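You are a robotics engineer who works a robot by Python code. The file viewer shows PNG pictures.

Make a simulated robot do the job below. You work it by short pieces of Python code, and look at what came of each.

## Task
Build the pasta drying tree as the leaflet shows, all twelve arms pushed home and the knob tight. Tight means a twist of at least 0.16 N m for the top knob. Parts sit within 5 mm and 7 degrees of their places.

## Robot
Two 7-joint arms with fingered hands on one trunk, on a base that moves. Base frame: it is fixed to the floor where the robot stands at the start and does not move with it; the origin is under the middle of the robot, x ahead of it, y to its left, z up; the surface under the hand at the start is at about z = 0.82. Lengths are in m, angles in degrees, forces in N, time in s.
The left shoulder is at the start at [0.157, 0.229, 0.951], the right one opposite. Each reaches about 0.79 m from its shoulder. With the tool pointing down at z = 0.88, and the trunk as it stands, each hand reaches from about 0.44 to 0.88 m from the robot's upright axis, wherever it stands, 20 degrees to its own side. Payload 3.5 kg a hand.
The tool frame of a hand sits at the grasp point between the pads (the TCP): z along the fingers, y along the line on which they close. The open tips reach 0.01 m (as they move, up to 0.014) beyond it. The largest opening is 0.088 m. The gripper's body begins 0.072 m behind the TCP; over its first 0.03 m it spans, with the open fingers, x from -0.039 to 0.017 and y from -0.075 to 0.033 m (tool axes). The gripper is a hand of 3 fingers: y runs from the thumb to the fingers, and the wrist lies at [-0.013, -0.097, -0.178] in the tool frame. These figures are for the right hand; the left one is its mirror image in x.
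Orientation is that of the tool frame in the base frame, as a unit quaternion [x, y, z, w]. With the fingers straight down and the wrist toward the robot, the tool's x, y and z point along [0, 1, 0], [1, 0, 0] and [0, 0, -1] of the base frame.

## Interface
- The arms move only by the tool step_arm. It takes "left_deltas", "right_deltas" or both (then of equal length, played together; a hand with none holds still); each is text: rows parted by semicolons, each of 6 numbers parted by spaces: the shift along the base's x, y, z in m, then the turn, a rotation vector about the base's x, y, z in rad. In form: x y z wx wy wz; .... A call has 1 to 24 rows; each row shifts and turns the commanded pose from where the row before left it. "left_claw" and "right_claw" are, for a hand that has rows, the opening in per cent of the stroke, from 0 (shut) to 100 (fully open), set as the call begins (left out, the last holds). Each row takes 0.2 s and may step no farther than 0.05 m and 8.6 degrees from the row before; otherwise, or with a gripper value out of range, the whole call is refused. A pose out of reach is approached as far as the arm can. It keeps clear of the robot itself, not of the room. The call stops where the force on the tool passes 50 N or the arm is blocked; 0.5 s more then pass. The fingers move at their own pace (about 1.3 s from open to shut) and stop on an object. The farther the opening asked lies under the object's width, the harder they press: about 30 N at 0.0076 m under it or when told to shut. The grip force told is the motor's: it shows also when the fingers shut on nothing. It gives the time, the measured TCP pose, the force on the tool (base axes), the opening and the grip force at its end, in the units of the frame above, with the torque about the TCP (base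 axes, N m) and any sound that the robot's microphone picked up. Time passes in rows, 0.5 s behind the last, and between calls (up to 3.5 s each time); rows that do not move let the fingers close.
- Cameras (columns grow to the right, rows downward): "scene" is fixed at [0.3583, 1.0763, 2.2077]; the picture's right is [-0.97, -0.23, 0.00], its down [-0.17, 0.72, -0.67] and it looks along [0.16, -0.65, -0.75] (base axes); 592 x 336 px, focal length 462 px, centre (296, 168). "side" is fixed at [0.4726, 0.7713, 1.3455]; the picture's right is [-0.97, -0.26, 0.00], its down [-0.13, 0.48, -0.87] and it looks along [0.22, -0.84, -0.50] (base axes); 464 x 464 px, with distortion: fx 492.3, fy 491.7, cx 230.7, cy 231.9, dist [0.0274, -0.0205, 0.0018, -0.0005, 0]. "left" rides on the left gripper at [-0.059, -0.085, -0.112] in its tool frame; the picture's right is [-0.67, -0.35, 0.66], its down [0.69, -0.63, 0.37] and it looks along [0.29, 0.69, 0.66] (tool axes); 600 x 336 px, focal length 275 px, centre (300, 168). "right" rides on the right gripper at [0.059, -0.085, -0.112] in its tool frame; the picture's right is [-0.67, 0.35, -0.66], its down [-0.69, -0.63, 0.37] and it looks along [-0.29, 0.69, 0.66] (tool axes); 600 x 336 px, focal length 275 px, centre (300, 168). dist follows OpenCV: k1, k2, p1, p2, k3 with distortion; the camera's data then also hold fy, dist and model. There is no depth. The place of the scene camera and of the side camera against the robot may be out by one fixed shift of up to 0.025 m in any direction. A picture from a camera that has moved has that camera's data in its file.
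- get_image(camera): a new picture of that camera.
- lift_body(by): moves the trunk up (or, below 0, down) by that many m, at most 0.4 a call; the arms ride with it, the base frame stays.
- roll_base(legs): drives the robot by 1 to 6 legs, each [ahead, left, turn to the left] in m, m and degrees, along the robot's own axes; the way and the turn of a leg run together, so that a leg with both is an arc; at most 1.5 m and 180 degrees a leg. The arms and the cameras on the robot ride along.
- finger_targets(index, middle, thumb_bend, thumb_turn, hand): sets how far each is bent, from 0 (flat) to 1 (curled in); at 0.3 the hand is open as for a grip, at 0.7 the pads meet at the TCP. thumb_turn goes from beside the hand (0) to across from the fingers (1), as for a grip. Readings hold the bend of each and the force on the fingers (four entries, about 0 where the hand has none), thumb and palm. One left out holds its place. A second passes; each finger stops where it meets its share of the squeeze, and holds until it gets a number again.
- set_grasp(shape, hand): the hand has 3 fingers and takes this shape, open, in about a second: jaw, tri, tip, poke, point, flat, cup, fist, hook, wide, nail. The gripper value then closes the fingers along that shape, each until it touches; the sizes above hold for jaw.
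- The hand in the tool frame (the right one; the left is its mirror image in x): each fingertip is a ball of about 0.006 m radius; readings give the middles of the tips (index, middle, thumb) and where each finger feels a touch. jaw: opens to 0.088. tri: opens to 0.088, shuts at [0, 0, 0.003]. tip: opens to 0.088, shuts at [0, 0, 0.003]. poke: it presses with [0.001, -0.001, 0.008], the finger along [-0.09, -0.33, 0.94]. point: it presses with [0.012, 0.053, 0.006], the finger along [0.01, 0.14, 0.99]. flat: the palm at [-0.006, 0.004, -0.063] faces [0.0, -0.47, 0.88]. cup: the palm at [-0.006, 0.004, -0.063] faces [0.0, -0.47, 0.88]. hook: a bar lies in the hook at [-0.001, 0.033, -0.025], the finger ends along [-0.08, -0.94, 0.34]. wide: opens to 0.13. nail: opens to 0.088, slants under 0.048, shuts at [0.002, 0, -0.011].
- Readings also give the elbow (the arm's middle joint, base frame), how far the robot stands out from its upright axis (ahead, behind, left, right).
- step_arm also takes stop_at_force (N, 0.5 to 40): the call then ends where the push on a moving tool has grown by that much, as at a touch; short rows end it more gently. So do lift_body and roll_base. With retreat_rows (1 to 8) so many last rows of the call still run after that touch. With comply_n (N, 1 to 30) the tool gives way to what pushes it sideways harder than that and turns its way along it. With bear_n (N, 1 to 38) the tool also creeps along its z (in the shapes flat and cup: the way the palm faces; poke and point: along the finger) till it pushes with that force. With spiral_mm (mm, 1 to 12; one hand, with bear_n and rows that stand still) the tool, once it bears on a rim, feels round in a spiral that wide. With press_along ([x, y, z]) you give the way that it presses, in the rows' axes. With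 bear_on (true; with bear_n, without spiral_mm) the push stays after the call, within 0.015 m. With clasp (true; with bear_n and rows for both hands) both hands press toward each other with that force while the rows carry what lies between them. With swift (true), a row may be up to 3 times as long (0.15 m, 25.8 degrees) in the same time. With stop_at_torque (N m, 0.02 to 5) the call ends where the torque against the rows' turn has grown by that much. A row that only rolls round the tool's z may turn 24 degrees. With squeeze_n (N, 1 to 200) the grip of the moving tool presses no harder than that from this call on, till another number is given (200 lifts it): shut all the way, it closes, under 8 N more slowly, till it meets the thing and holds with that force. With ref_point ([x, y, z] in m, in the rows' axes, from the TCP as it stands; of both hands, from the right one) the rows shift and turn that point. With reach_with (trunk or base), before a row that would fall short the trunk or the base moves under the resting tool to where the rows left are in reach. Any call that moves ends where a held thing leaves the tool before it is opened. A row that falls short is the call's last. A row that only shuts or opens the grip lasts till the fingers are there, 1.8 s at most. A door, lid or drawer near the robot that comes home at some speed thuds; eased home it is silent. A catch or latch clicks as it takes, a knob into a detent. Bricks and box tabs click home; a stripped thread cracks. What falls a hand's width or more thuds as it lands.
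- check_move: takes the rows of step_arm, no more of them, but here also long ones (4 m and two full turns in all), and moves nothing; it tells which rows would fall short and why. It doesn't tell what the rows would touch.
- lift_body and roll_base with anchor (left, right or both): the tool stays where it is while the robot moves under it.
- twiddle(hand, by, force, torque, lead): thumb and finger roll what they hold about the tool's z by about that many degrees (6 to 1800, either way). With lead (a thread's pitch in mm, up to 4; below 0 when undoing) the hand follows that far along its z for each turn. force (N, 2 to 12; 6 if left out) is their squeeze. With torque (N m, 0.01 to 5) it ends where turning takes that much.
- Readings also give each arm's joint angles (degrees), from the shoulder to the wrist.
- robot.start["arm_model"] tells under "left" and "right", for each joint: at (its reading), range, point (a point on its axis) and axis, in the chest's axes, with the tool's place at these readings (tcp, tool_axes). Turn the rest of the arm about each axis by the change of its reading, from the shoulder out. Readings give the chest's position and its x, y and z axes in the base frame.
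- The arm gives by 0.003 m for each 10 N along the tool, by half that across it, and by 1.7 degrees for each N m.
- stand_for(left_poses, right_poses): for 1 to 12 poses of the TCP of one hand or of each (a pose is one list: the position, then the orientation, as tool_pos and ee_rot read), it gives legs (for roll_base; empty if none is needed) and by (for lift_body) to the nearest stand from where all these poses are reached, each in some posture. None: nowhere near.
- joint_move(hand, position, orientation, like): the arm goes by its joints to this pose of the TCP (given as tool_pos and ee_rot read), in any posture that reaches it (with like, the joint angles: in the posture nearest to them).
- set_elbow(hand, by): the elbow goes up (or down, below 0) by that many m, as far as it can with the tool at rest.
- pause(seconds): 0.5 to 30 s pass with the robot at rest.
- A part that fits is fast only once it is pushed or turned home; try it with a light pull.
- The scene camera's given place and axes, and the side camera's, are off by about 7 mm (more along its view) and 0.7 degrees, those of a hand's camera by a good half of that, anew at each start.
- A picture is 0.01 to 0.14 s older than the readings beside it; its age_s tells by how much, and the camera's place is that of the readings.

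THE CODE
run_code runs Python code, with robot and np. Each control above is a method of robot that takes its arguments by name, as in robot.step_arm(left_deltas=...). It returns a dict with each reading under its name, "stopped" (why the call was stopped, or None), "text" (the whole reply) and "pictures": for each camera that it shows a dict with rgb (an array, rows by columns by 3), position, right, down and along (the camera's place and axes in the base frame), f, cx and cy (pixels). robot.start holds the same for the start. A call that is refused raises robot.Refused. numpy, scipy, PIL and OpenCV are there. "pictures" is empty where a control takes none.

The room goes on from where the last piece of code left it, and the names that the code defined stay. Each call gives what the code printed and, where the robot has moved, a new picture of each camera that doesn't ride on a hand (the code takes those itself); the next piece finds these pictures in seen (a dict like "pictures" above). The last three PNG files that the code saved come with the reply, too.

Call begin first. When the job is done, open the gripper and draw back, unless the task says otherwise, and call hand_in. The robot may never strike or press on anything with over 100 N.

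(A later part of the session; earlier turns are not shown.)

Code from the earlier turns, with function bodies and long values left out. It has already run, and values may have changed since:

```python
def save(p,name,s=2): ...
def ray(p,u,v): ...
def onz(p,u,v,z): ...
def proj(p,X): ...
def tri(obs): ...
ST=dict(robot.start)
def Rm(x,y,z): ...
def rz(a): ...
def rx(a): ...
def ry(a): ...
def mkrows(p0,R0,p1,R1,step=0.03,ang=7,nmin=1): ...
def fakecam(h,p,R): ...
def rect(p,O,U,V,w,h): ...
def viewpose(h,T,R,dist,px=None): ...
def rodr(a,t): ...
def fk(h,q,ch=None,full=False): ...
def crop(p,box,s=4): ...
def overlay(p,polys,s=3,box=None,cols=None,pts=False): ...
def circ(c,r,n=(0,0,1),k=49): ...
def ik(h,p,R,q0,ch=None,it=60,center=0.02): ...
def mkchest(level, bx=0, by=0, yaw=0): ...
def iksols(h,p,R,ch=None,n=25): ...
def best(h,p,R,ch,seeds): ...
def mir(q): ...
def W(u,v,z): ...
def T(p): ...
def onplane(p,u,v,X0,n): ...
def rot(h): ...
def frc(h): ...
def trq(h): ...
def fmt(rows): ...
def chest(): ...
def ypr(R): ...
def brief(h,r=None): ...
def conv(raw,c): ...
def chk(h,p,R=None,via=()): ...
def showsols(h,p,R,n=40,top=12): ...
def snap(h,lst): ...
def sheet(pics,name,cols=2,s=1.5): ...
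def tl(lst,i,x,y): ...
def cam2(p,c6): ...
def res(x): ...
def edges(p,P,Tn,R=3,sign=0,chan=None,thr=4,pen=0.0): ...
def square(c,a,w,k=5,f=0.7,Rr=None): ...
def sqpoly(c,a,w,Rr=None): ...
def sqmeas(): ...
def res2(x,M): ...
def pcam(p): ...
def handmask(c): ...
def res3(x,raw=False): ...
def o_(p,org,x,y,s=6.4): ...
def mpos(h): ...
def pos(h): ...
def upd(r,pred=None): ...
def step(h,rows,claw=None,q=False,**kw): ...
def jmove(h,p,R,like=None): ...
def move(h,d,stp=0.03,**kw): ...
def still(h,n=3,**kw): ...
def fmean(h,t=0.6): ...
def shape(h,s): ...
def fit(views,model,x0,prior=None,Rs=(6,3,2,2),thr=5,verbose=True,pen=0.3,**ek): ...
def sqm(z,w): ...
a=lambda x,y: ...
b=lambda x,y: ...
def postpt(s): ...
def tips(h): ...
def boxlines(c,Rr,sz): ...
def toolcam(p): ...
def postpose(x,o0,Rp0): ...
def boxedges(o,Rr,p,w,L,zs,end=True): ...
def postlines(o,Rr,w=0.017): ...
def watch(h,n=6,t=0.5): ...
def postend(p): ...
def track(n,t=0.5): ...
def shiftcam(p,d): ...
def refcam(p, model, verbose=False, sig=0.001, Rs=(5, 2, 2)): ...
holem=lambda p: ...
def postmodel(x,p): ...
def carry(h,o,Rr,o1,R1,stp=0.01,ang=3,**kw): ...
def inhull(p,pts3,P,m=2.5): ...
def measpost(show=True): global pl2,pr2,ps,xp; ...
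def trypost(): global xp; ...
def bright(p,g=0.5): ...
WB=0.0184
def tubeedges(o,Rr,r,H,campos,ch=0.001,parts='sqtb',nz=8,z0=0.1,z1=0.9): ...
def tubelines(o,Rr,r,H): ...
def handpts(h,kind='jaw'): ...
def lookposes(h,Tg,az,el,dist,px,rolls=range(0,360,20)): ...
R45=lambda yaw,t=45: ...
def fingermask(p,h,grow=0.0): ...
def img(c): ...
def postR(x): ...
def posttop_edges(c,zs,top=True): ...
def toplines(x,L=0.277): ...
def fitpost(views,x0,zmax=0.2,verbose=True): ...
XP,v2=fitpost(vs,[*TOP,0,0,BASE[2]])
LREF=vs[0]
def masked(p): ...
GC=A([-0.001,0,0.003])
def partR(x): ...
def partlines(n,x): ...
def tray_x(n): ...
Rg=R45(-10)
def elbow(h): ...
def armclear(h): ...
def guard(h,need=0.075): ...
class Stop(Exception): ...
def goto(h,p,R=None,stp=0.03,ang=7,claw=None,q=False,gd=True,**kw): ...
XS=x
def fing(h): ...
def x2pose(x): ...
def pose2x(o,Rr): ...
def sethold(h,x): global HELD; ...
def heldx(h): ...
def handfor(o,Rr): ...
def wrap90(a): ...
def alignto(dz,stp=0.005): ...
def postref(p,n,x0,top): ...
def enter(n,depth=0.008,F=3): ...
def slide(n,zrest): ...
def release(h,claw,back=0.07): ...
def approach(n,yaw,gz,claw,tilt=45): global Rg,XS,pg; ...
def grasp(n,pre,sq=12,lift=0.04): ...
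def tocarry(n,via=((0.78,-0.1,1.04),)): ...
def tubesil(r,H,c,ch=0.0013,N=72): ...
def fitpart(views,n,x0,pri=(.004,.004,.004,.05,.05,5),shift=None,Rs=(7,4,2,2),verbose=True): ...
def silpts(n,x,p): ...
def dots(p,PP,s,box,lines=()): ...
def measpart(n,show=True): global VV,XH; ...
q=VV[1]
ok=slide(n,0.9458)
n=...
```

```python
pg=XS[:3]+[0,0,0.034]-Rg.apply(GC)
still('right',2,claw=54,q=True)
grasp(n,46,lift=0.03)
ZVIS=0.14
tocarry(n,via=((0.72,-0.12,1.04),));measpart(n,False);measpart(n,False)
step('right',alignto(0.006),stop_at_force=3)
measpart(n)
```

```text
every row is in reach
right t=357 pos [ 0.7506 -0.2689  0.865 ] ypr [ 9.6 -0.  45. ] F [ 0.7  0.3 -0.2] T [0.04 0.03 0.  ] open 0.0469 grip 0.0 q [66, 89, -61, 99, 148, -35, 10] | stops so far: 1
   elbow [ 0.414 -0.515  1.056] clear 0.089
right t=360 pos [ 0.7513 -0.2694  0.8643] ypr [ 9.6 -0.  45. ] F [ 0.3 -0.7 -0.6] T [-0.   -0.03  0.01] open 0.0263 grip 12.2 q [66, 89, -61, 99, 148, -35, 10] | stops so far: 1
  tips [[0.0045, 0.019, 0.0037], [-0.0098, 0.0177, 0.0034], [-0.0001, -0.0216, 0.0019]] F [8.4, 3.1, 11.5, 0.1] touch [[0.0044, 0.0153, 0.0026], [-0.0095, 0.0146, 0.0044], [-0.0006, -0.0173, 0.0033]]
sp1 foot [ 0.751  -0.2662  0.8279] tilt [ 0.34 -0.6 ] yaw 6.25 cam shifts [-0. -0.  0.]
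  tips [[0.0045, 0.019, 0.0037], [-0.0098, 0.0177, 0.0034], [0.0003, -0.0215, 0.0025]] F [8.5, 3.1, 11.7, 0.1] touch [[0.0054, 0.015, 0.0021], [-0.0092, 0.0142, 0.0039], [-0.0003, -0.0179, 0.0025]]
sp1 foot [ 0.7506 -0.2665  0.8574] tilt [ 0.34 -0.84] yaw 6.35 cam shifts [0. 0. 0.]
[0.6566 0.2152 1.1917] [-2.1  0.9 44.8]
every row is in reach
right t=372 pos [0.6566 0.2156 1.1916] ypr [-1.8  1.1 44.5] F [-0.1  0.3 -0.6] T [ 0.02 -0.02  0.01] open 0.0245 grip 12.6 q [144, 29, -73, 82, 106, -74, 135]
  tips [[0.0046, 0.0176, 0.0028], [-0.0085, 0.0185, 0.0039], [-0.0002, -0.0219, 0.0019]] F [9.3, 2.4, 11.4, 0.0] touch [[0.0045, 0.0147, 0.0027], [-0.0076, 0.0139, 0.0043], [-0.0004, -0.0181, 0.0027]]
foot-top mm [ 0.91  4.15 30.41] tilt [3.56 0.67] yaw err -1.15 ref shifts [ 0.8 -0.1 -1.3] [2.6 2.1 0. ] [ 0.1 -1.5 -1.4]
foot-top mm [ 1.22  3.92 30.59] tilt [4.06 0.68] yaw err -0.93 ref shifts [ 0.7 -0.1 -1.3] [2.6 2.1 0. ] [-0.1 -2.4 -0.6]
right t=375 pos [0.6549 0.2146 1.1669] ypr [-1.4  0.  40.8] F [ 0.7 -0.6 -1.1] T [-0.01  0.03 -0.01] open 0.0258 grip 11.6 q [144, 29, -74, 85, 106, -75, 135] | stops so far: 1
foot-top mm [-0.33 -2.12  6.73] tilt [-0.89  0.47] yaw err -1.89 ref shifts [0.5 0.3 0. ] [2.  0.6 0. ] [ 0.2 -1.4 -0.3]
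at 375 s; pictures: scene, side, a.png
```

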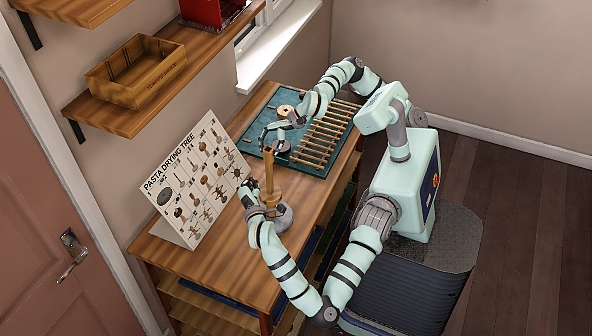

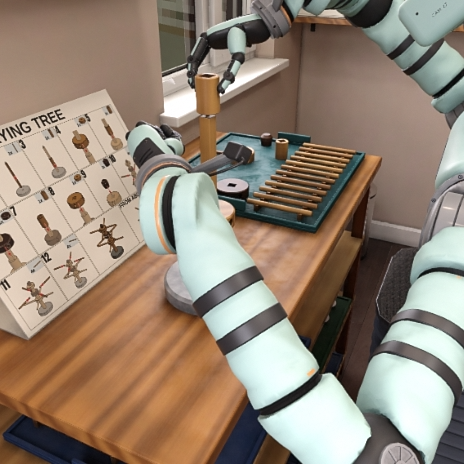

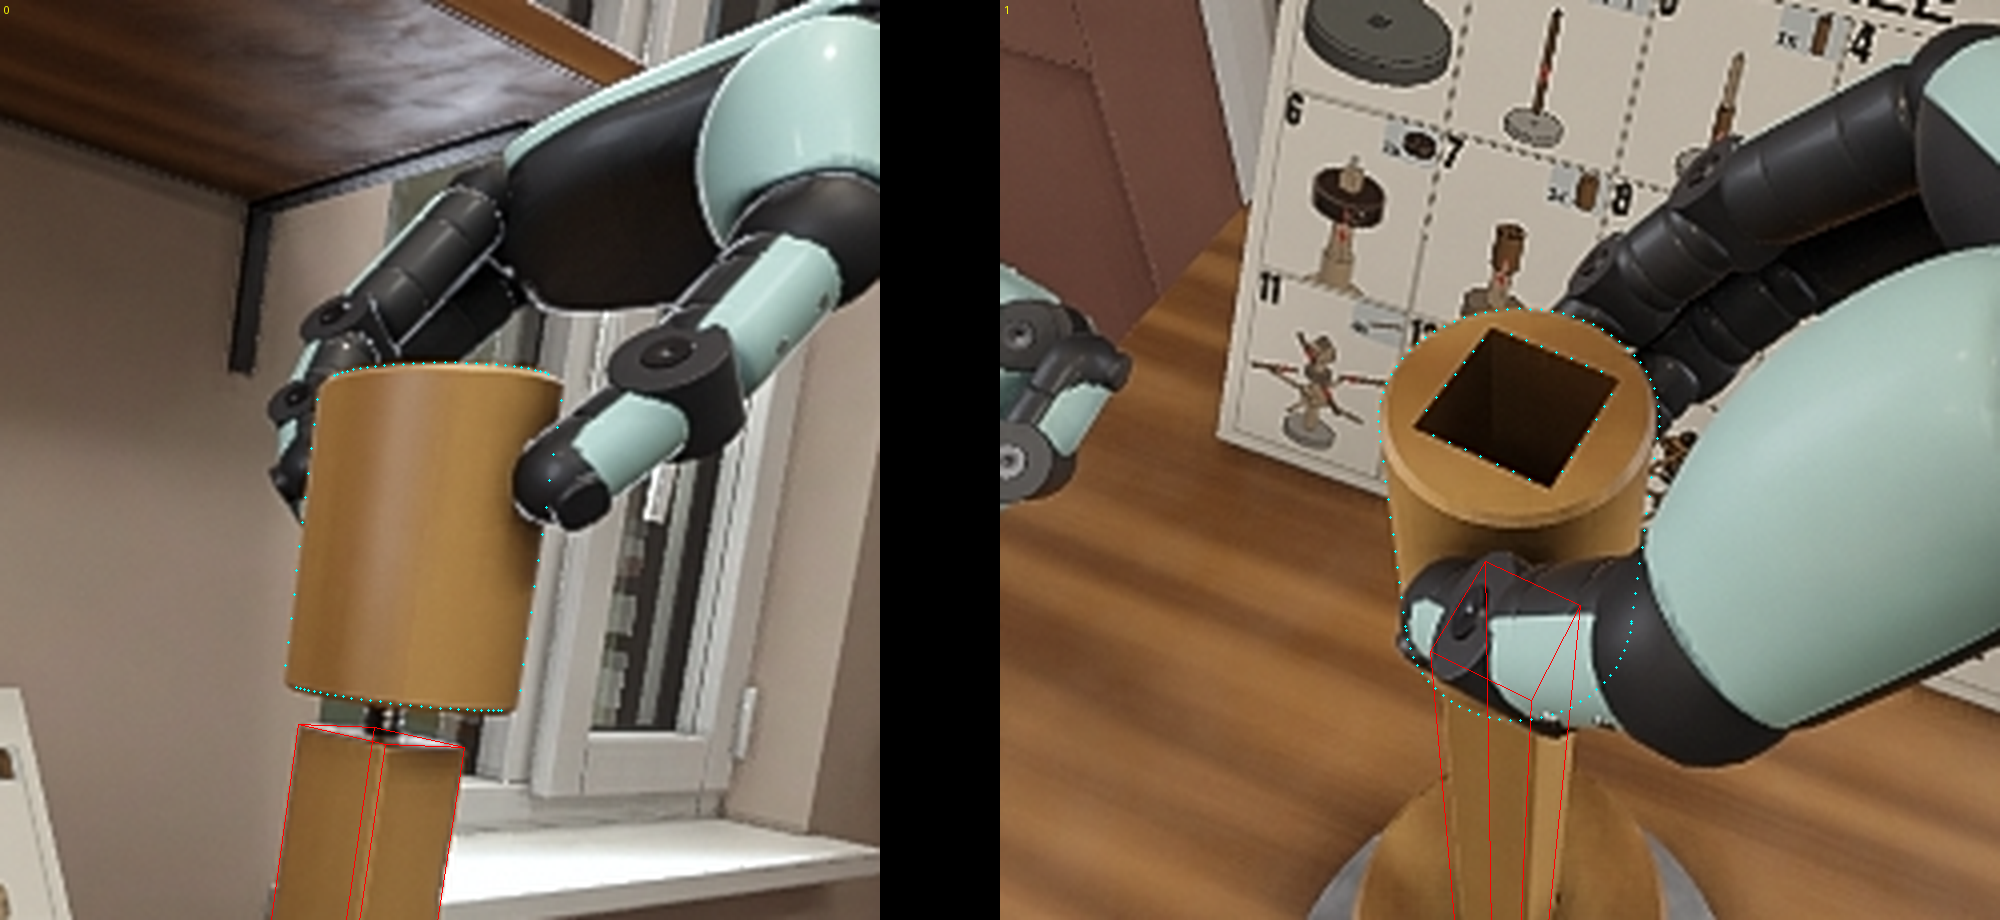

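```python
step('right',alignto(0.005),stop_at_force=3,q=True)
measpart(n,False);measpart(n,False)
r=enter(n)
measpart(n)
```

```text
foot-top mm [0.23 0.43 4.56] tilt [-0.53 -0.07] yaw err 0.49 ref shifts [0.6 0.4 0. ] [0.7 0.6 0. ] [ 2.  -0.6  0.3]
foot-top mm [0.27 0.39 4.55] tilt [-0.53 -0.07] yaw err 0.46 ref shifts [ 0.6  0.4 -0. ] [1.1 0.7 0. ] [ 1.8 -0.7  0.2]
right t=379 pos [0.6546 0.2155 1.1522] ypr [ 0.3 -0.  41.9] F [-0.3  0.7 -0.8] T [-0.05  0.02  0.  ] open 0.0257 grip 11.8 q [141, 30, -74, 87, 102, -72, 135] | stops so far: 1
foot-top mm [ 0.25 -0.29 -7.51] tilt [ 0.05 -0.7 ] yaw err 1.32 ref shifts [0.5 0.3 0. ] [1.3 0.6 0. ] [ 0.7 -0.8  0.1]
at 379 s; pictures: scene, side, a.png
```

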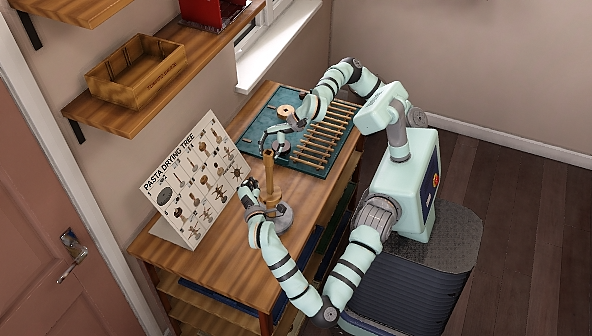

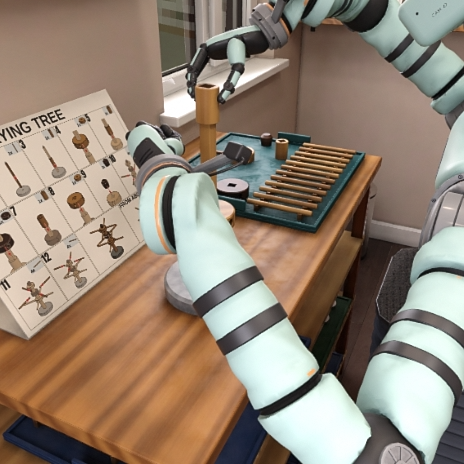

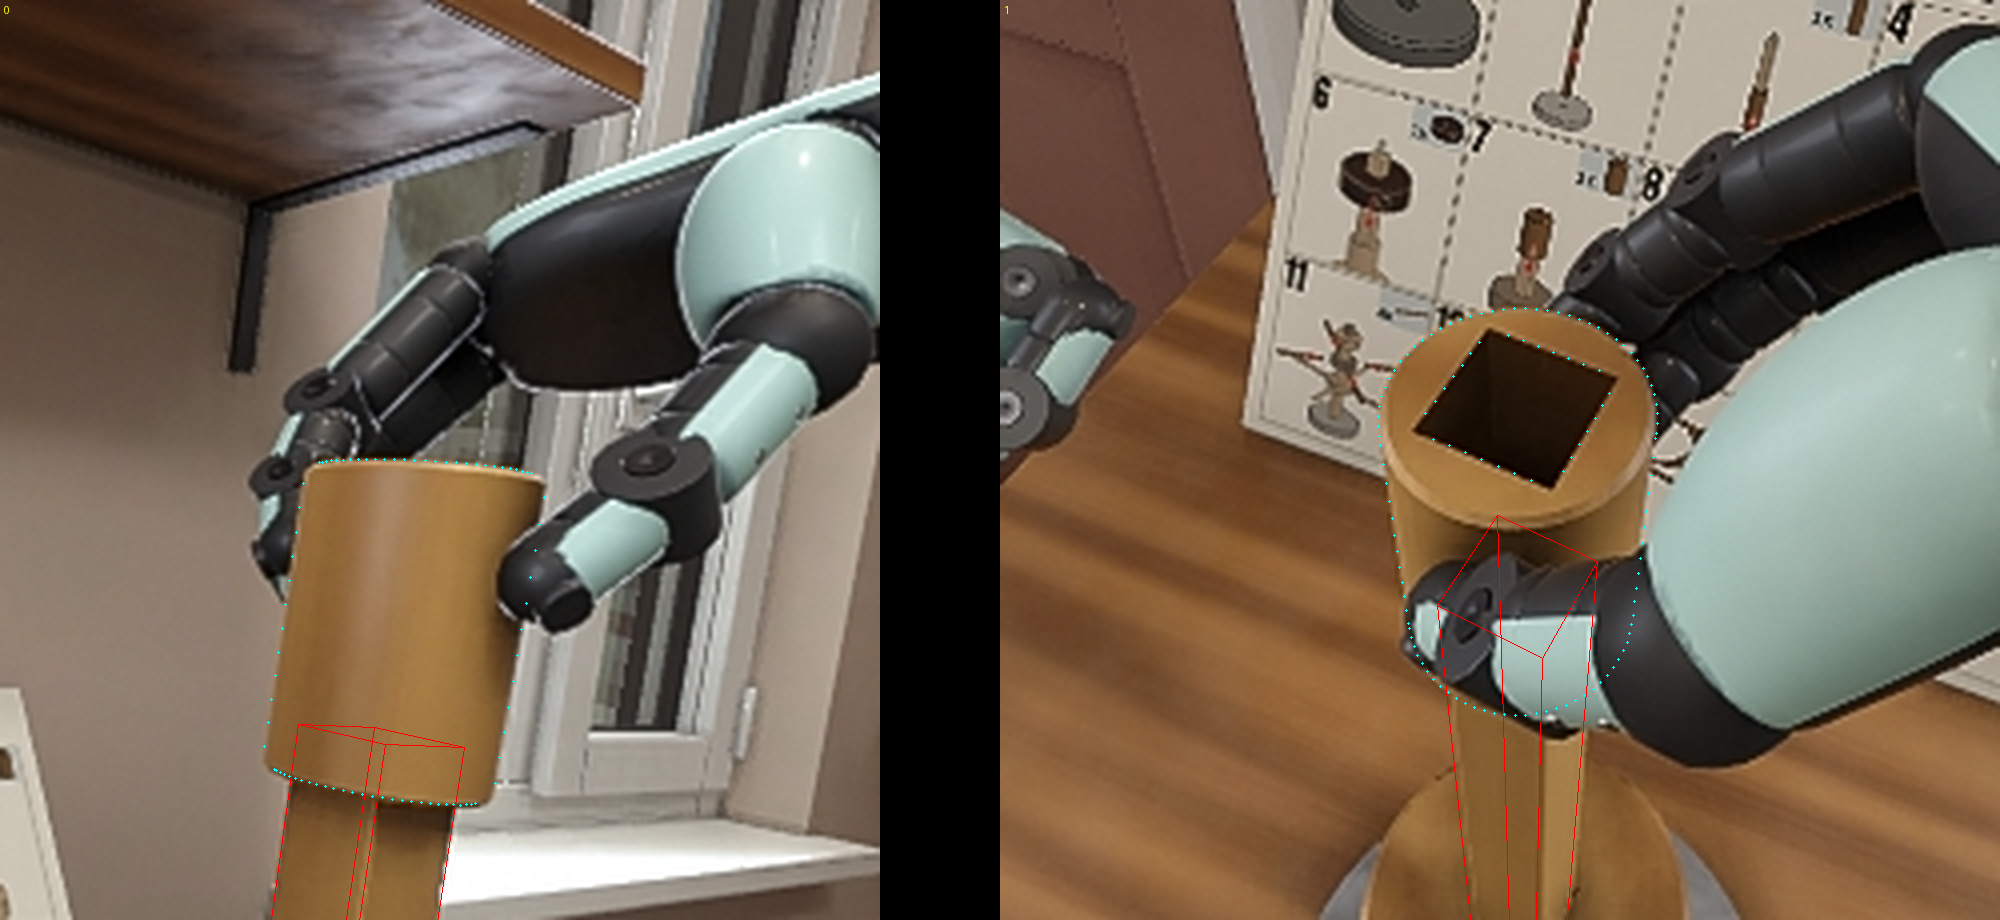

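```python
ok=slide(n,0.9718)
if ok:
    release('right',65,0.10)
    goto('right',(0.72,-0.05,1.03),R45(15))
    n='hubD';approach(n,20,0.0145,100)
```

```text
right t=385 pos [0.6547 0.2155 1.013 ] ypr [ 0.3 -0.  41.9] F [0.3 1.1 1. ] T [-0.01 -0.01  0.01] open 0.0250 grip 11.6 q [130, 27, -83, 101, 78, -67, 153] | stops so far: 1
   elbow [ 0.572 -0.2    1.181] clear 0.199
right t=387 pos [0.654  0.2158 1.0102] ypr [ 0.3 -0.2 42. ] F [-1.1 -0.3  2. ] T [-0.01 -0.04 -0.05] open 0.0250 grip 12.5 q [130, 27, -83, 102, 77, -67, 153] STOPPED: stopped in row 6 (right hand): the force on the tool changed by as much as was asked; the commanded pose now lies on the row's line, as far along as the tool got | stops so far: 1
rest z 0.9750183600987787 expected 0.9718
right t=395 pos [ 0.7208 -0.0505  1.0293] ypr [15.2 -0.4 45.1] F [-0.   0.7  0.9] T [ 0.   -0.02 -0.01] open 0.0584 grip 0.0 q [107, 75, -71, 113, 112, -43, 76] | stops so far: 1
   elbow [ 0.504 -0.448  1.123] clear 0.181
every row is in reach
right t=400 pos [ 0.7821 -0.1316  0.8886] ypr [20.   0.1 45. ] F [ 0.   0.  -0.3] T [-0.04  0.02  0.  ] open 0.0809 grip 0.1 q [83, 72, -65, 95, 131, -41, 31] | stops so far: 1
   elbow [ 0.505 -0.462  1.034] clear 0.099
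hubD foot [ 0.7784 -0.112   0.8279] tilt [-0. -0.] yaw 8.18 cam shifts [-0.4 -1.2  7.5 -0.6 -0.3  6.6  1.2  2.6  1.4]
[ 0.0038  0.0048 -0.0001 -0.     -0.      0.5106]
at 401 s; pictures: scene, side, a.png
```

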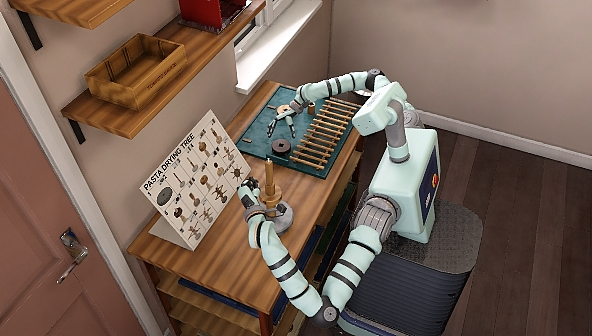

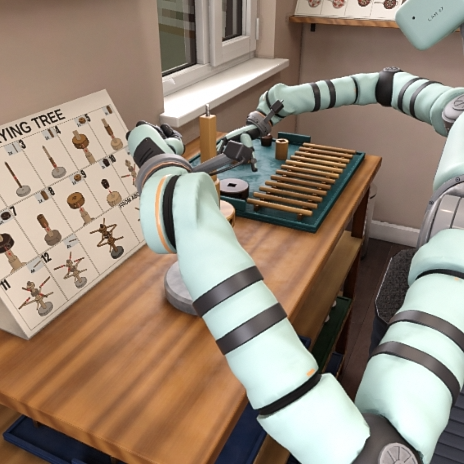

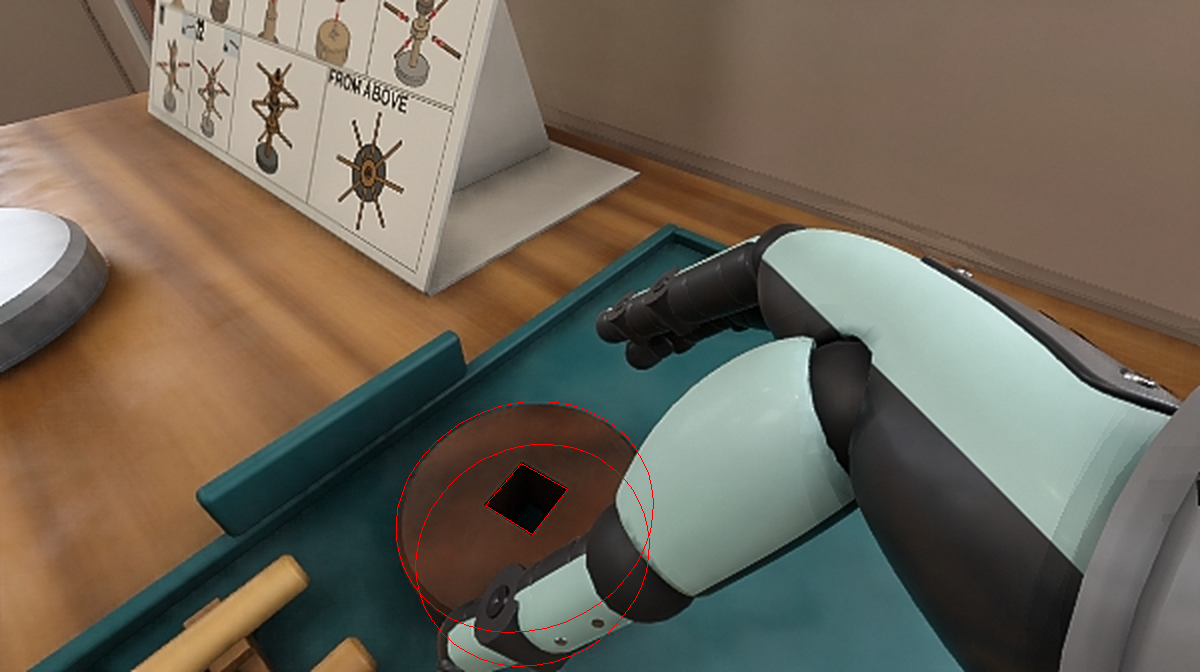

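```python
fing('right');shape('right','jaw');print(ST['right_opening']);fing('right')
vs=[]
for d in[(0,0,0.03),(0,-0.02,-0.01),(0,0.02,-0.02)]:
    move('right',d,q=True);vs.append(img('right'))
xs=[fit([p],sqm(0.854,WB),[0.778,-0.114,8]) for p in vs]
xm=np.mean(xs,0);XS=np.r_[xm[:2],0.828,0,0,xm[2]];print(XS)
dots(bright(vs[-1],0.6),silpts(n,XS,vs[-1]),4,(130,150,380,336)).save('a.png')
print(ST['right_opening']);fing('right')
```

```text
tips [[0.0052, 0.0481, 0.0025], [-0.009, 0.0496, 0.0025], [0.0003, -0.0504, 0.0009]] F [0.0, 0.0, 0.0, 0.0] touch [[0.0052, 0.0158, 0.0026], [-0.009, 0.0137, 0.0035], [0.0013, -0.0183, 0.0035]]
0.0809
  tips [[0.0052, 0.0481, 0.0025], [-0.009, 0.0496, 0.0025], [0.0003, -0.0504, 0.0009]] F [0.0, 0.0, 0.0, 0.0] touch [[0.0052, 0.0158, 0.0026], [-0.009, 0.0137, 0.0035], [0.0013, -0.0183, 0.0035]]
fit [ 0.7765 -0.1149  8.3166] n [12] medres 0.10
fit [ 0.7764 -0.1159  7.866 ] n [24] medres 0.08
fit [ 0.7774 -0.115   8.1129] n [24] medres 0.16
[ 0.7768 -0.1153  0.828   0.      0.      8.0985]
0.0809
  tips [[0.0052, 0.0481, 0.0025], [-0.009, 0.0496, 0.0025], [0.0003, -0.0504, 0.0009]] F [0.1, 0.1, 0.0, 0.1] touch [[0.0052, 0.0158, 0.0026], [-0.009, 0.0137, 0.0035], [0.0013, -0.0183, 0.0035]]
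at 409 s; pictures: scene, side, a.png
```

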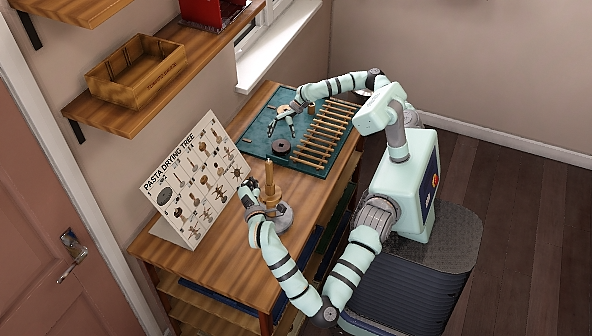

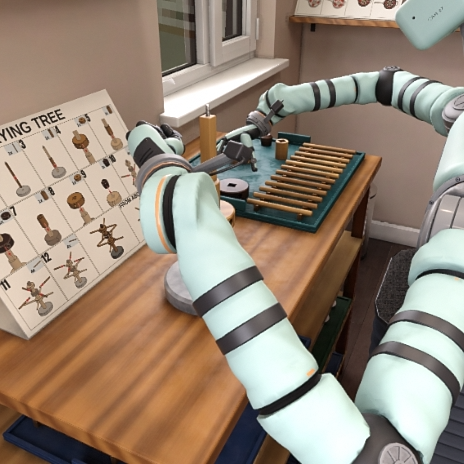

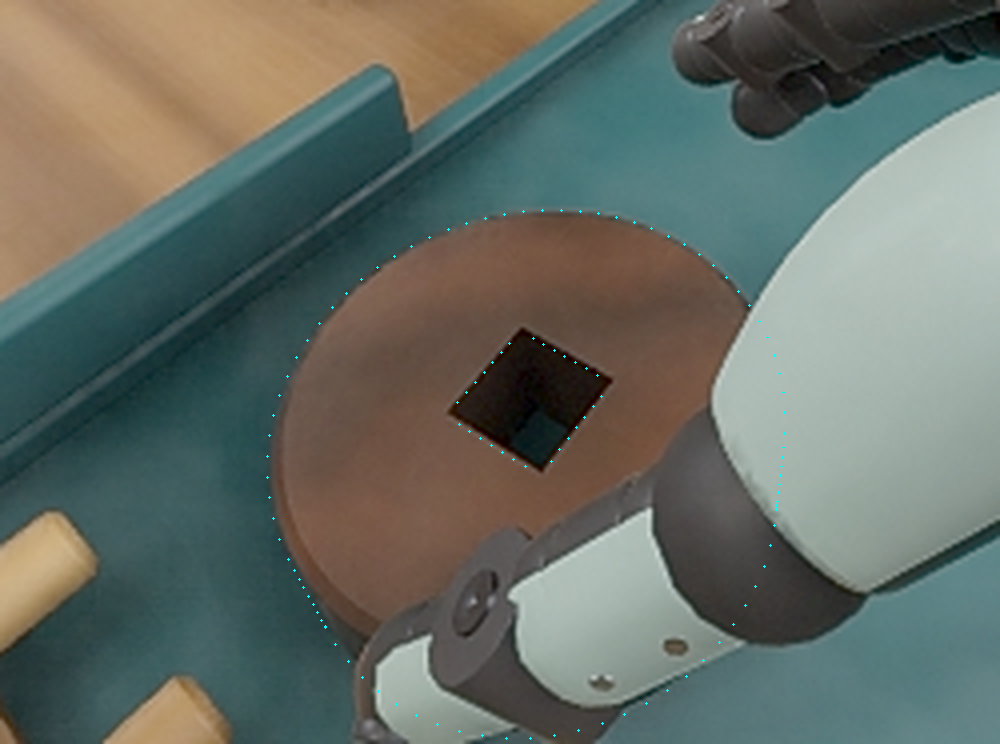

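```python
pg=XS[:3]+[0,0,0.0145]-Rg.apply(GC)+Rg.apply([0,0.001,0])
grasp(n,None,lift=0.025)
ZVIS=0.09
tocarry(n,via=((0.73,-0.06,1.04),));measpart(n,False);measpart(n,False)
step('right',alignto(0.007),stop_at_force=3)
measpart(n)
```

```text
every row is in reach
right t=413 pos [ 0.7781 -0.1157  0.8454] ypr [20.  -0.3 45.1] F [-0.4 -0.4  0. ] T [ 0.03 -0.    0.  ] open 0.0809 grip 0.1 q [80, 69, -67, 96, 125, -34, 29] | stops so far: 1
   elbow [ 0.51  -0.453  1.012] clear 0.061
right t=415 pos [ 0.778  -0.1149  0.8456] ypr [20.1 -0.3 45.1] F [0.6 0.6 2.7] T [ 0.02 -0.07  0.01] open 0.0780 grip 12.0 q [80, 69, -67, 96, 125, -34, 29] | stops so far: 1
  tips [[0.0067, 0.0469, 0.0034], [-0.0087, 0.0436, 0.0043], [-0.0005, -0.0423, 0.0032]] F [8.9, 4.5, 12.1, 0.0] touch [[0.0053, 0.0404, -0.0052], [-0.0085, 0.0409, 0.0041], [-0.0007, -0.0383, -0.0028]]
hubD foot [ 0.78   -0.1142  0.8271] tilt [-1.16 -0.28] yaw 7.60 cam shifts [-0. -0.  0.]
  elbow raised right [ 0.51  -0.453  1.012] -> [ 0.52  -0.435  1.077] clear 0.083 
  tips [[0.0043, 0.0455, 0.0039], [-0.0092, 0.0422, 0.0041], [0.0, -0.0403, 0.0033]] F [7.5, 3.7, 11.3, 0.0] touch [[0.0041, 0.0401, -0.004], [-0.0095, 0.0385, 0.0038], [-0.0005, -0.0386, -0.0011]]
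hubD foot [ 0.7782 -0.1152  0.8498] tilt [-2.07  0.2 ] yaw 8.10 cam shifts [0. 0. 0.]
[0.6552 0.2181 1.1748] [ 6.4 -1.  46.9]
every row is in reach
right t=427 pos [0.6553 0.2177 1.1744] ypr [ 6.3 -0.9 47.1] F [-0.3 -0.2 -0.9] T [-0.02 -0.01  0.  ] open 0.0757 grip 11.9 q [154, 34, -92, 87, 110, -46, 121]
  tips [[0.0052, 0.0461, 0.0029], [-0.0088, 0.0438, 0.0043], [0.0001, -0.04, 0.0034]] F [4.4, 5.7, 10.1, 0.0] touch [[0.0039, 0.0405, -0.0035], [-0.0082, 0.0408, 0.0039], [0.0005, -0.0386, 0.0017]]
foot-top mm [ 2.45 -0.55 30.22] tilt [1.   0.89] yaw err 0.73 ref shifts [ 1.  -0.3  0. ] [0. 0. 0.] [ 1.  -1.1  1.2]
foot-top mm [ 2.32 -0.67 32.04] tilt [-0.  3.] yaw err 2.75 ref shifts [ 1.1 -0.4  0. ] [0. 0. 0.] [ 1.8 -0.3  1.8]
right t=430 pos [0.6525 0.2191 1.1492] ypr [ 3.7 -3.8 46.7] F [-0.5 -0.3 -0.5] T [0.03 0.01 0.  ] open 0.0757 grip 12.3 q [151, 34, -90, 93, 97, -50, 135] | stops so far: 1
foot-top mm [0.17 1.68 5.83] tilt [ 0.19 -2.57] yaw err -2.50 ref shifts [0.7 0.2 0.1] [0. 0. 0.] [ 0. -0.  2.]
at 430 s; pictures: scene, side, a.png
```

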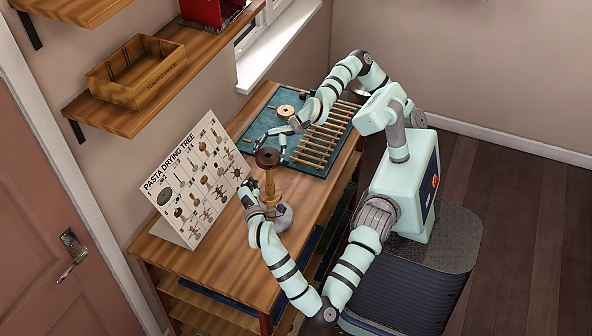

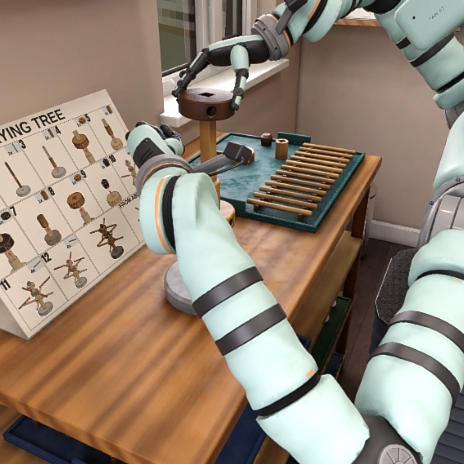

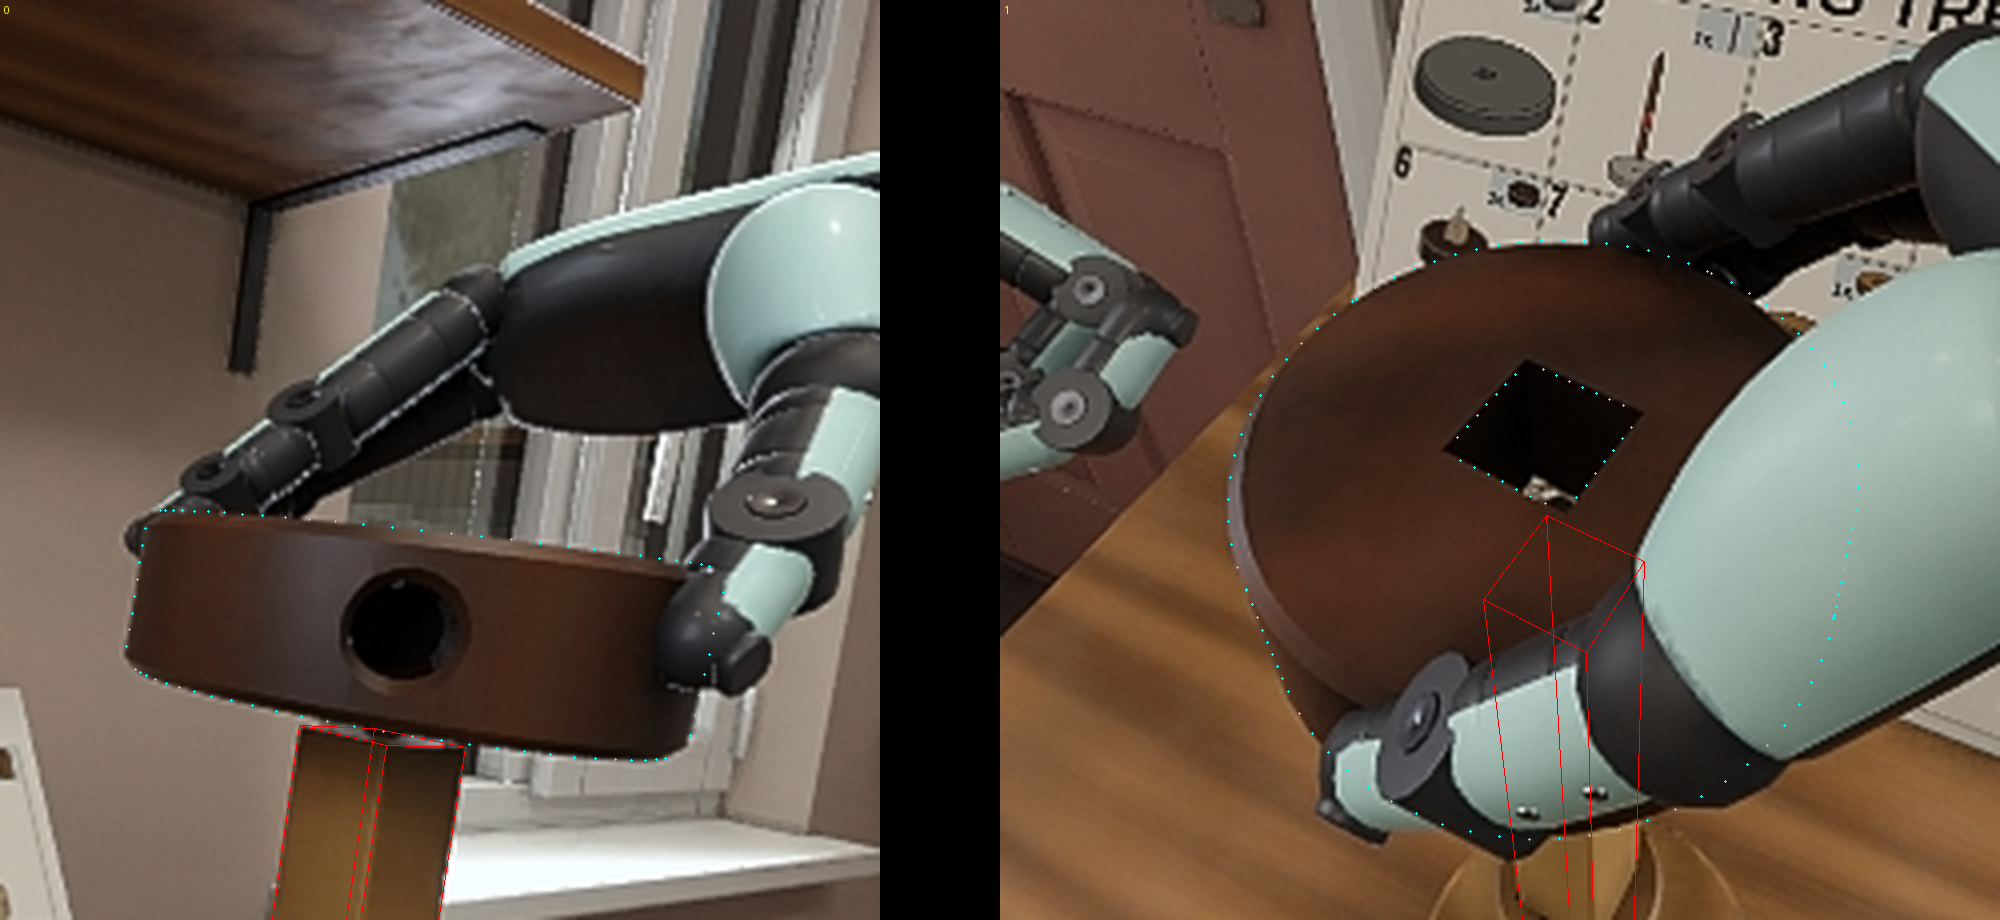

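```python
_img=img
def img(c):
    p=_img(c)
    if GAM!=1: p['rgb']=(255*(p['rgb']/255.)**GAM).astype(np.uint8)
    return p
GAM=0.7
measpart(n,False)
step('right',alignto(0.006),stop_at_force=3)
measpart(n,False);x1=XH.copy();measpart(n)
if np.abs(XH[:2]-x1[:2]).max()<0.0005 and np.abs(XH[3:5]).max()<0.025:
    r=enter(n);measpart(n)
```

```text
foot-top mm [0.18 1.65 5.77] tilt [ 0.19 -2.58] yaw err -3.01 ref shifts [0.6 0.4 0. ] [0. 0. 0.] [-0.  -0.1  2. ]
right t=431 pos [0.6531 0.2179 1.1493] ypr [ 6.5 -1.6 46.8] F [-0.   0.2 -1.2] T [0.   0.04 0.01] open 0.0757 grip 11.9 q [149, 35, -88, 91, 101, -49, 129] | stops so far: 1
foot-top mm [ 0.86 -1.03  5.35] tilt [0.65 0.14] yaw err 1.09 ref shifts [ 1.2 -0.2  0. ] [0. 0. 0.] [ 1.8 -1.9  1.6]
foot-top mm [ 0.88 -1.07  5.4 ] tilt [0.59 0.08] yaw err 1.86 ref shifts [ 1.2 -0.3  0. ] [0. 0. 0.] [ 1.7 -1.9  1.8]
right t=434 pos [0.6519 0.2189 1.1356] ypr [ 4.7 -1.1 46.2] F [ 0.1  0.  -0.4] T [-0.    0.02  0.01] open 0.0771 grip 12.5 q [149, 34, -89, 93, 99, -50, 133] | stops so far: 1
foot-top mm [-0.13 -0.08 -8.43] tilt [0.27 0.65] yaw err -1.18 ref shifts [1.1 0.1 0. ] [0. 0. 0.] [-0.5 -2.6  3.9]
at 434 s; pictures: scene, side, a.png
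```

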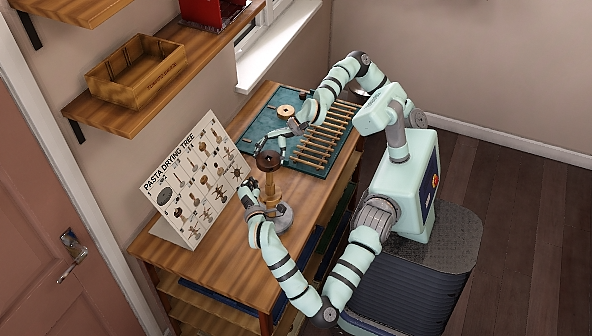

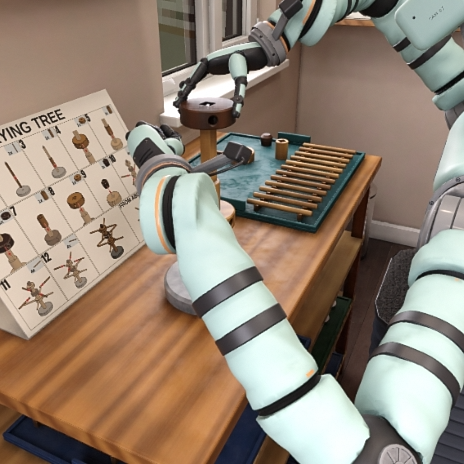

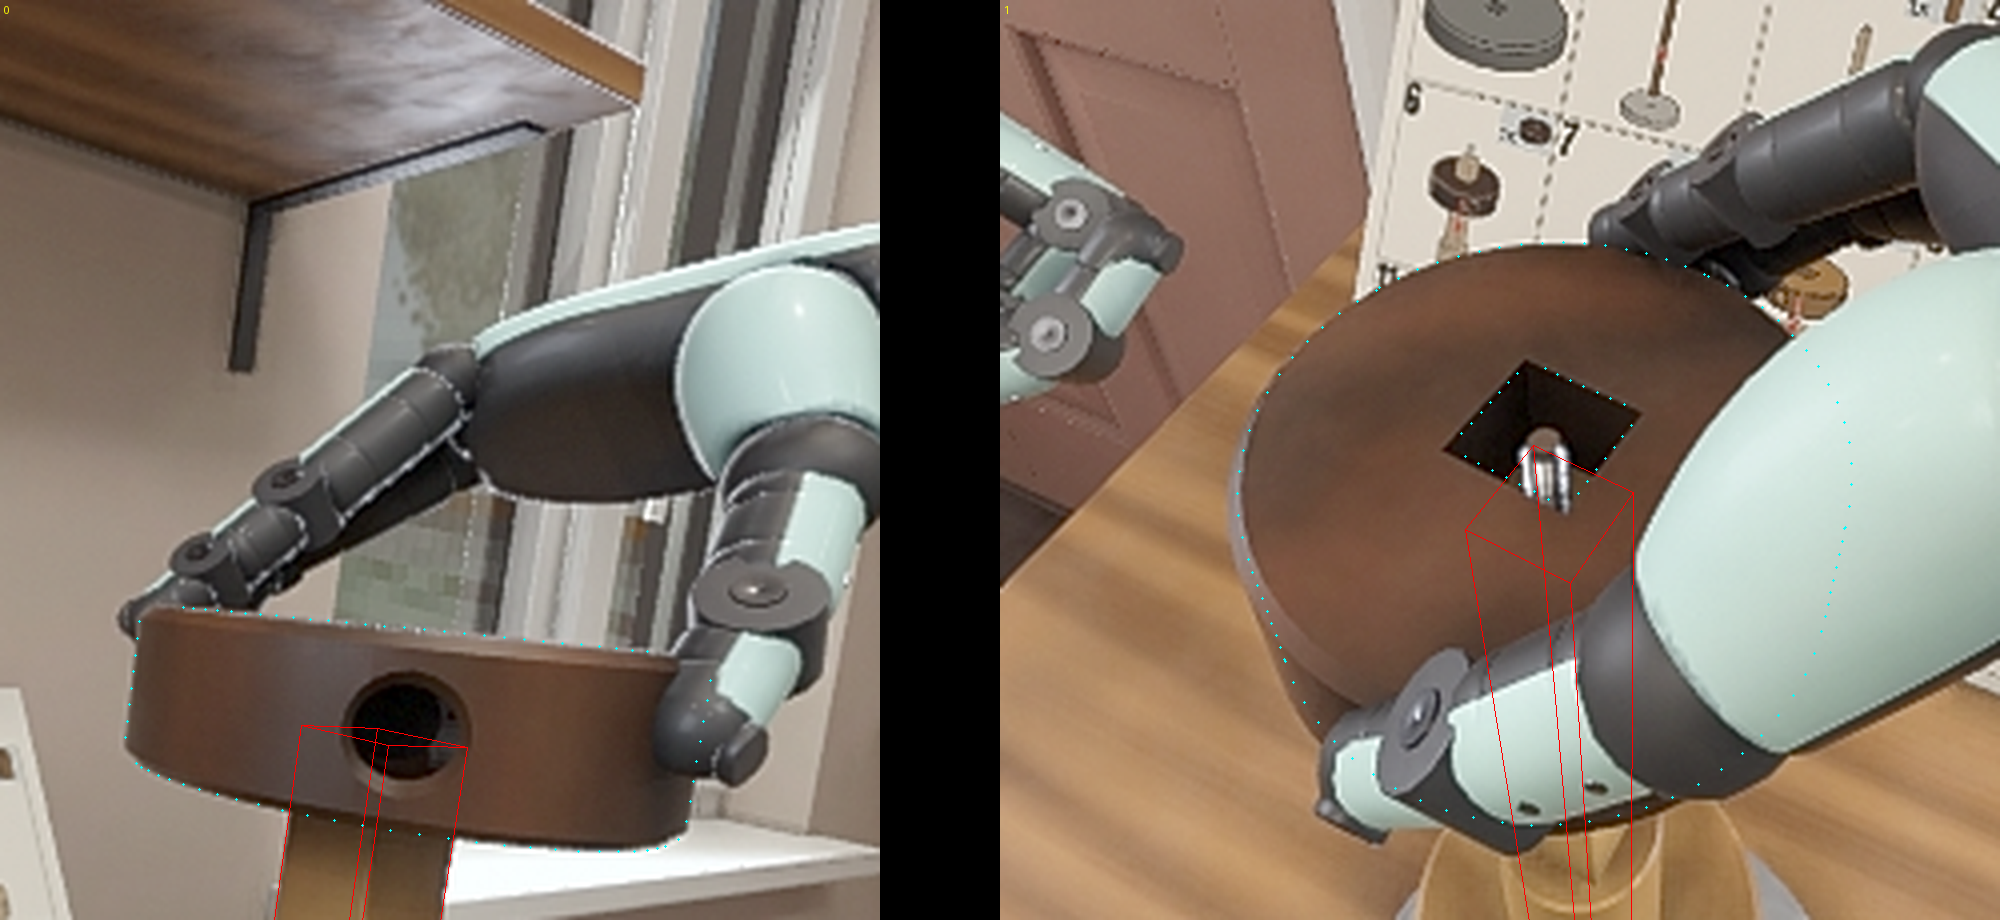

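```python
GAM=1
ok=slide(n,1.0218)
if ok:
    release('right',100,0.10)
    goto('right',(0.70,-0.12,1.05),R45(0))
    n='sp2';approach(n,-15,0.034,54)
```

```text
right t=439 pos [0.6521 0.2188 1.0475] ypr [ 4.8 -1.1 46.1] F [ 0.5 -0.2 -1.5] T [ 0.02 -0.01  0.  ] open 0.0771 grip 11.8 q [143, 31, -93, 101, 78, -48, 150] | stops so far: 1
   elbow [ 0.543 -0.208  1.23 ] clear 0.208
right t=441 pos [0.6533 0.2179 1.0434] ypr [ 4.7 -1.2 46.2] F [ 0.3 -0.4  0.3] T [-0.02 -0.01 -0.04] open 0.0771 grip 12.4 q [142, 31, -93, 102, 77, -48, 151] STOPPED: stopped in row 9 (right hand): the force on the tool changed by as much as was asked; the commanded pose now lies on the row's line, as far along as the tool got | stops so far: 1
rest z 1.0238078252195877 expected 1.0218
right t=455 pos [ 0.6996 -0.1194  1.0493] ypr [-0.2 -0.1 45.2] F [ 0.3 -0.3 -0.7] T [ 0.   -0.01  0.05] open 0.0814 grip 0.1 q [132, 92, -97, 125, 104, -39, 95] | stops so far: 1
   elbow [ 0.42  -0.482  1.168] clear 0.209
every row is in reach
right t=461 pos [ 0.7499 -0.402   0.9077] ypr [-15.   -0.1  44.8] F [1.1 0.6 0.1] T [-0.01 -0.02  0.01] open 0.0478 grip 0.0 q [105, 109, -105, 101, 155, -25, 10] | stops so far: 1
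   elbow [ 0.343 -0.523  1.119] clear 0.138
sp2 foot [ 0.7556 -0.3844  0.828 ] tilt [0. 0.] yaw -41.18 cam shifts [ 0.1  0.4  0.5  0.6  0.2  0.5 -1.3 -0.8  1. ]
[ 0.0026  0.0019 -0.      0.      0.      0.0425]
at 461 s; pictures: scene, side, a.png
```

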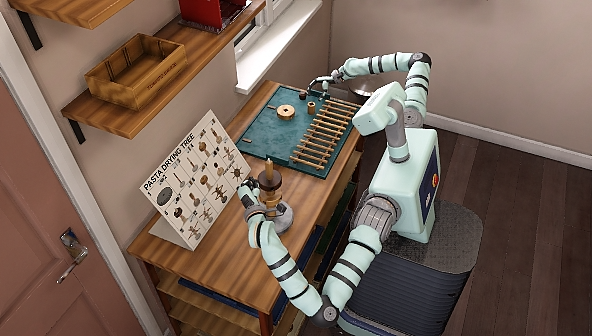

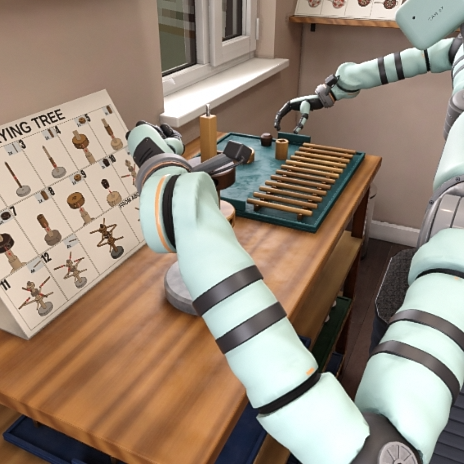

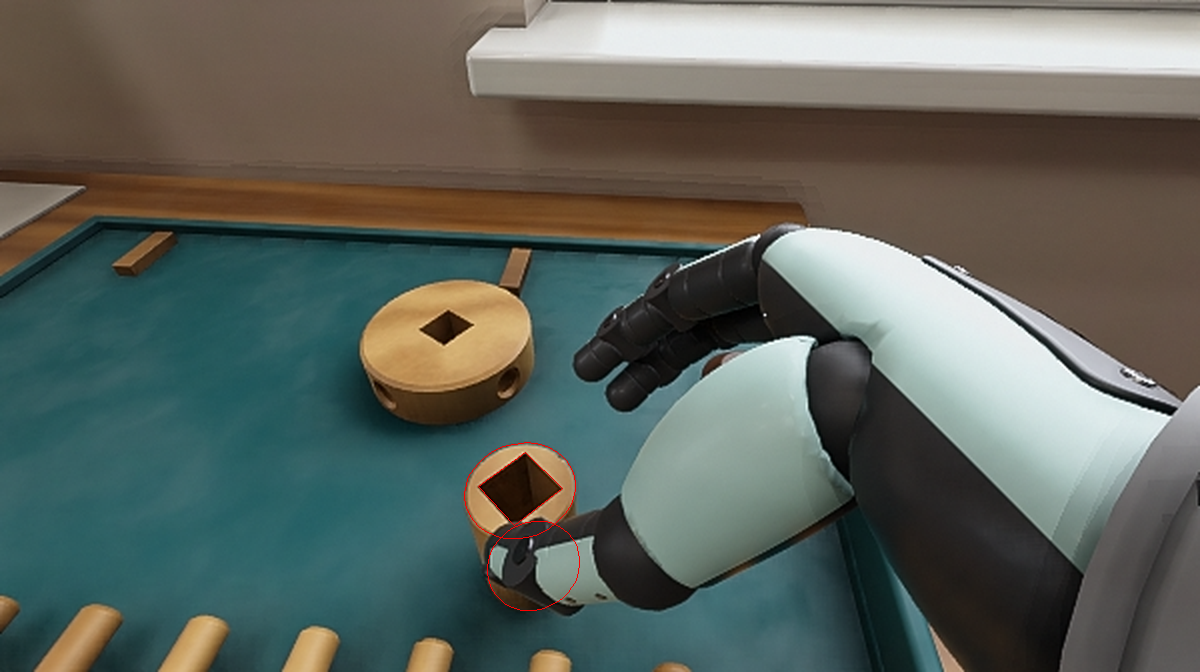

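```python
grasp(n,46,lift=0.03)
ZVIS=0.07
tocarry(n,via=((0.72,-0.14,1.06),));measpart(n,False);measpart(n,False)
step('right',alignto(0.006),stop_at_force=3)
measpart(n,False)
step('right',alignto(0.005),stop_at_force=3,q=True)
measpart(n)
```

```text
every row is in reach
right t=463 pos [ 0.7551 -0.3864  0.8647] ypr [-15.    0.1  45.2] F [-0.2  0.1 -0.1] T [-0.03  0.01  0.05] open 0.0478 grip 0.1 q [96, 104, -103, 101, 164, -17, -2] | stops so far: 1
   elbow [ 0.364 -0.522  1.108] clear 0.106
right t=466 pos [ 0.7547 -0.3856  0.8638] ypr [-14.9   0.   45.2] F [-0.   0.1 -0.6] T [-0.    0.01  0.02] open 0.0283 grip 12.1 q [95, 104, -102, 101, 164, -17, -2] | stops so far: 1
  tips [[0.0063, 0.0193, 0.0034], [-0.0098, 0.0201, 0.0027], [0.0011, -0.021, 0.0019]] F [7.6, 3.6, 11.3, 0.0] touch [[0.0048, 0.0159, 0.0033], [-0.0094, 0.0161, 0.0044], [0.0008, -0.0173, 0.0028]]
sp2 foot [ 0.7677 -0.3795  0.8197] tilt [ 4.88 -5.87] yaw -40.19 cam shifts [-0. -0.  0.]
  tips [[0.0063, 0.0193, 0.0034], [-0.0098, 0.0201, 0.0027], [0.0011, -0.021, 0.0019]] F [7.6, 3.6, 11.3, 0.1] touch [[0.004, 0.0155, 0.0023], [-0.0092, 0.015, 0.004], [0.0001, -0.0174, 0.0034]]
sp2 foot [ 0.7627 -0.3812  0.8544] tilt [ 3.43 -4.16] yaw -40.57 cam shifts [ 0.  0. -0.]
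[0.6528 0.2131 1.195 ] [20.2  3.3 40.8]
every row is in reach
right t=481 pos [0.6526 0.2133 1.1949] ypr [20.1  3.4 40.7] F [-0.4  0.  -0.3] T [0.01 0.03 0.01] open 0.0271 grip 12.4 q [148, 31, -82, 72, 134, -61, 91]
  tips [[0.0048, 0.02, 0.0037], [-0.0097, 0.0195, 0.0033], [-0.0001, -0.0206, 0.0019]] F [7.6, 3.7, 11.2, 0.0] touch [[0.0039, 0.0156, 0.0035], [-0.0087, 0.0164, 0.0037], [0.0005, -0.0166, 0.0029]]
foot-top mm [-3.66 -6.6  33.3 ] tilt [-3.08  2.79] yaw err -1.06 ref shifts [ 1.3  0.1 -1.2] [ 0.5 -1.  -0. ] [ 1.4 -0.3 -0.2]
foot-top mm [-3.58 -6.74 33.36] tilt [-3.33  2.65] yaw err -1.02 ref shifts [ 1.3  0.2 -1.2] [ 0.4 -1.1 -0. ] [ 1.5 -0.1 -0.3]
right t=484 pos [0.654  0.2179 1.1673] ypr [21.1 -0.3 42.8] F [ 0.2 -0.3 -0.9] T [ 0.01 -0.01  0.01] open 0.0271 grip 12.2 q [145, 34, -83, 81, 124, -50, 93] | stops so far: 1
foot-top mm [-0.29  0.3   5.39] tilt [0.87 0.86] yaw err 0.28 ref shifts [ 1.3  0.1 -1.1] [ 0.6 -0.7 -0. ] [ 0.9 -0.7 -0.7]
foot-top mm [0.19 0.69 5.67] tilt [0.36 0.75] yaw err -0.57 ref shifts [ 1.6 -0.3 -0. ] [1.9 0.5 0. ] [ 1.7 -1.2 -0.4]
at 484 s; pictures: scene, side, a.png
```

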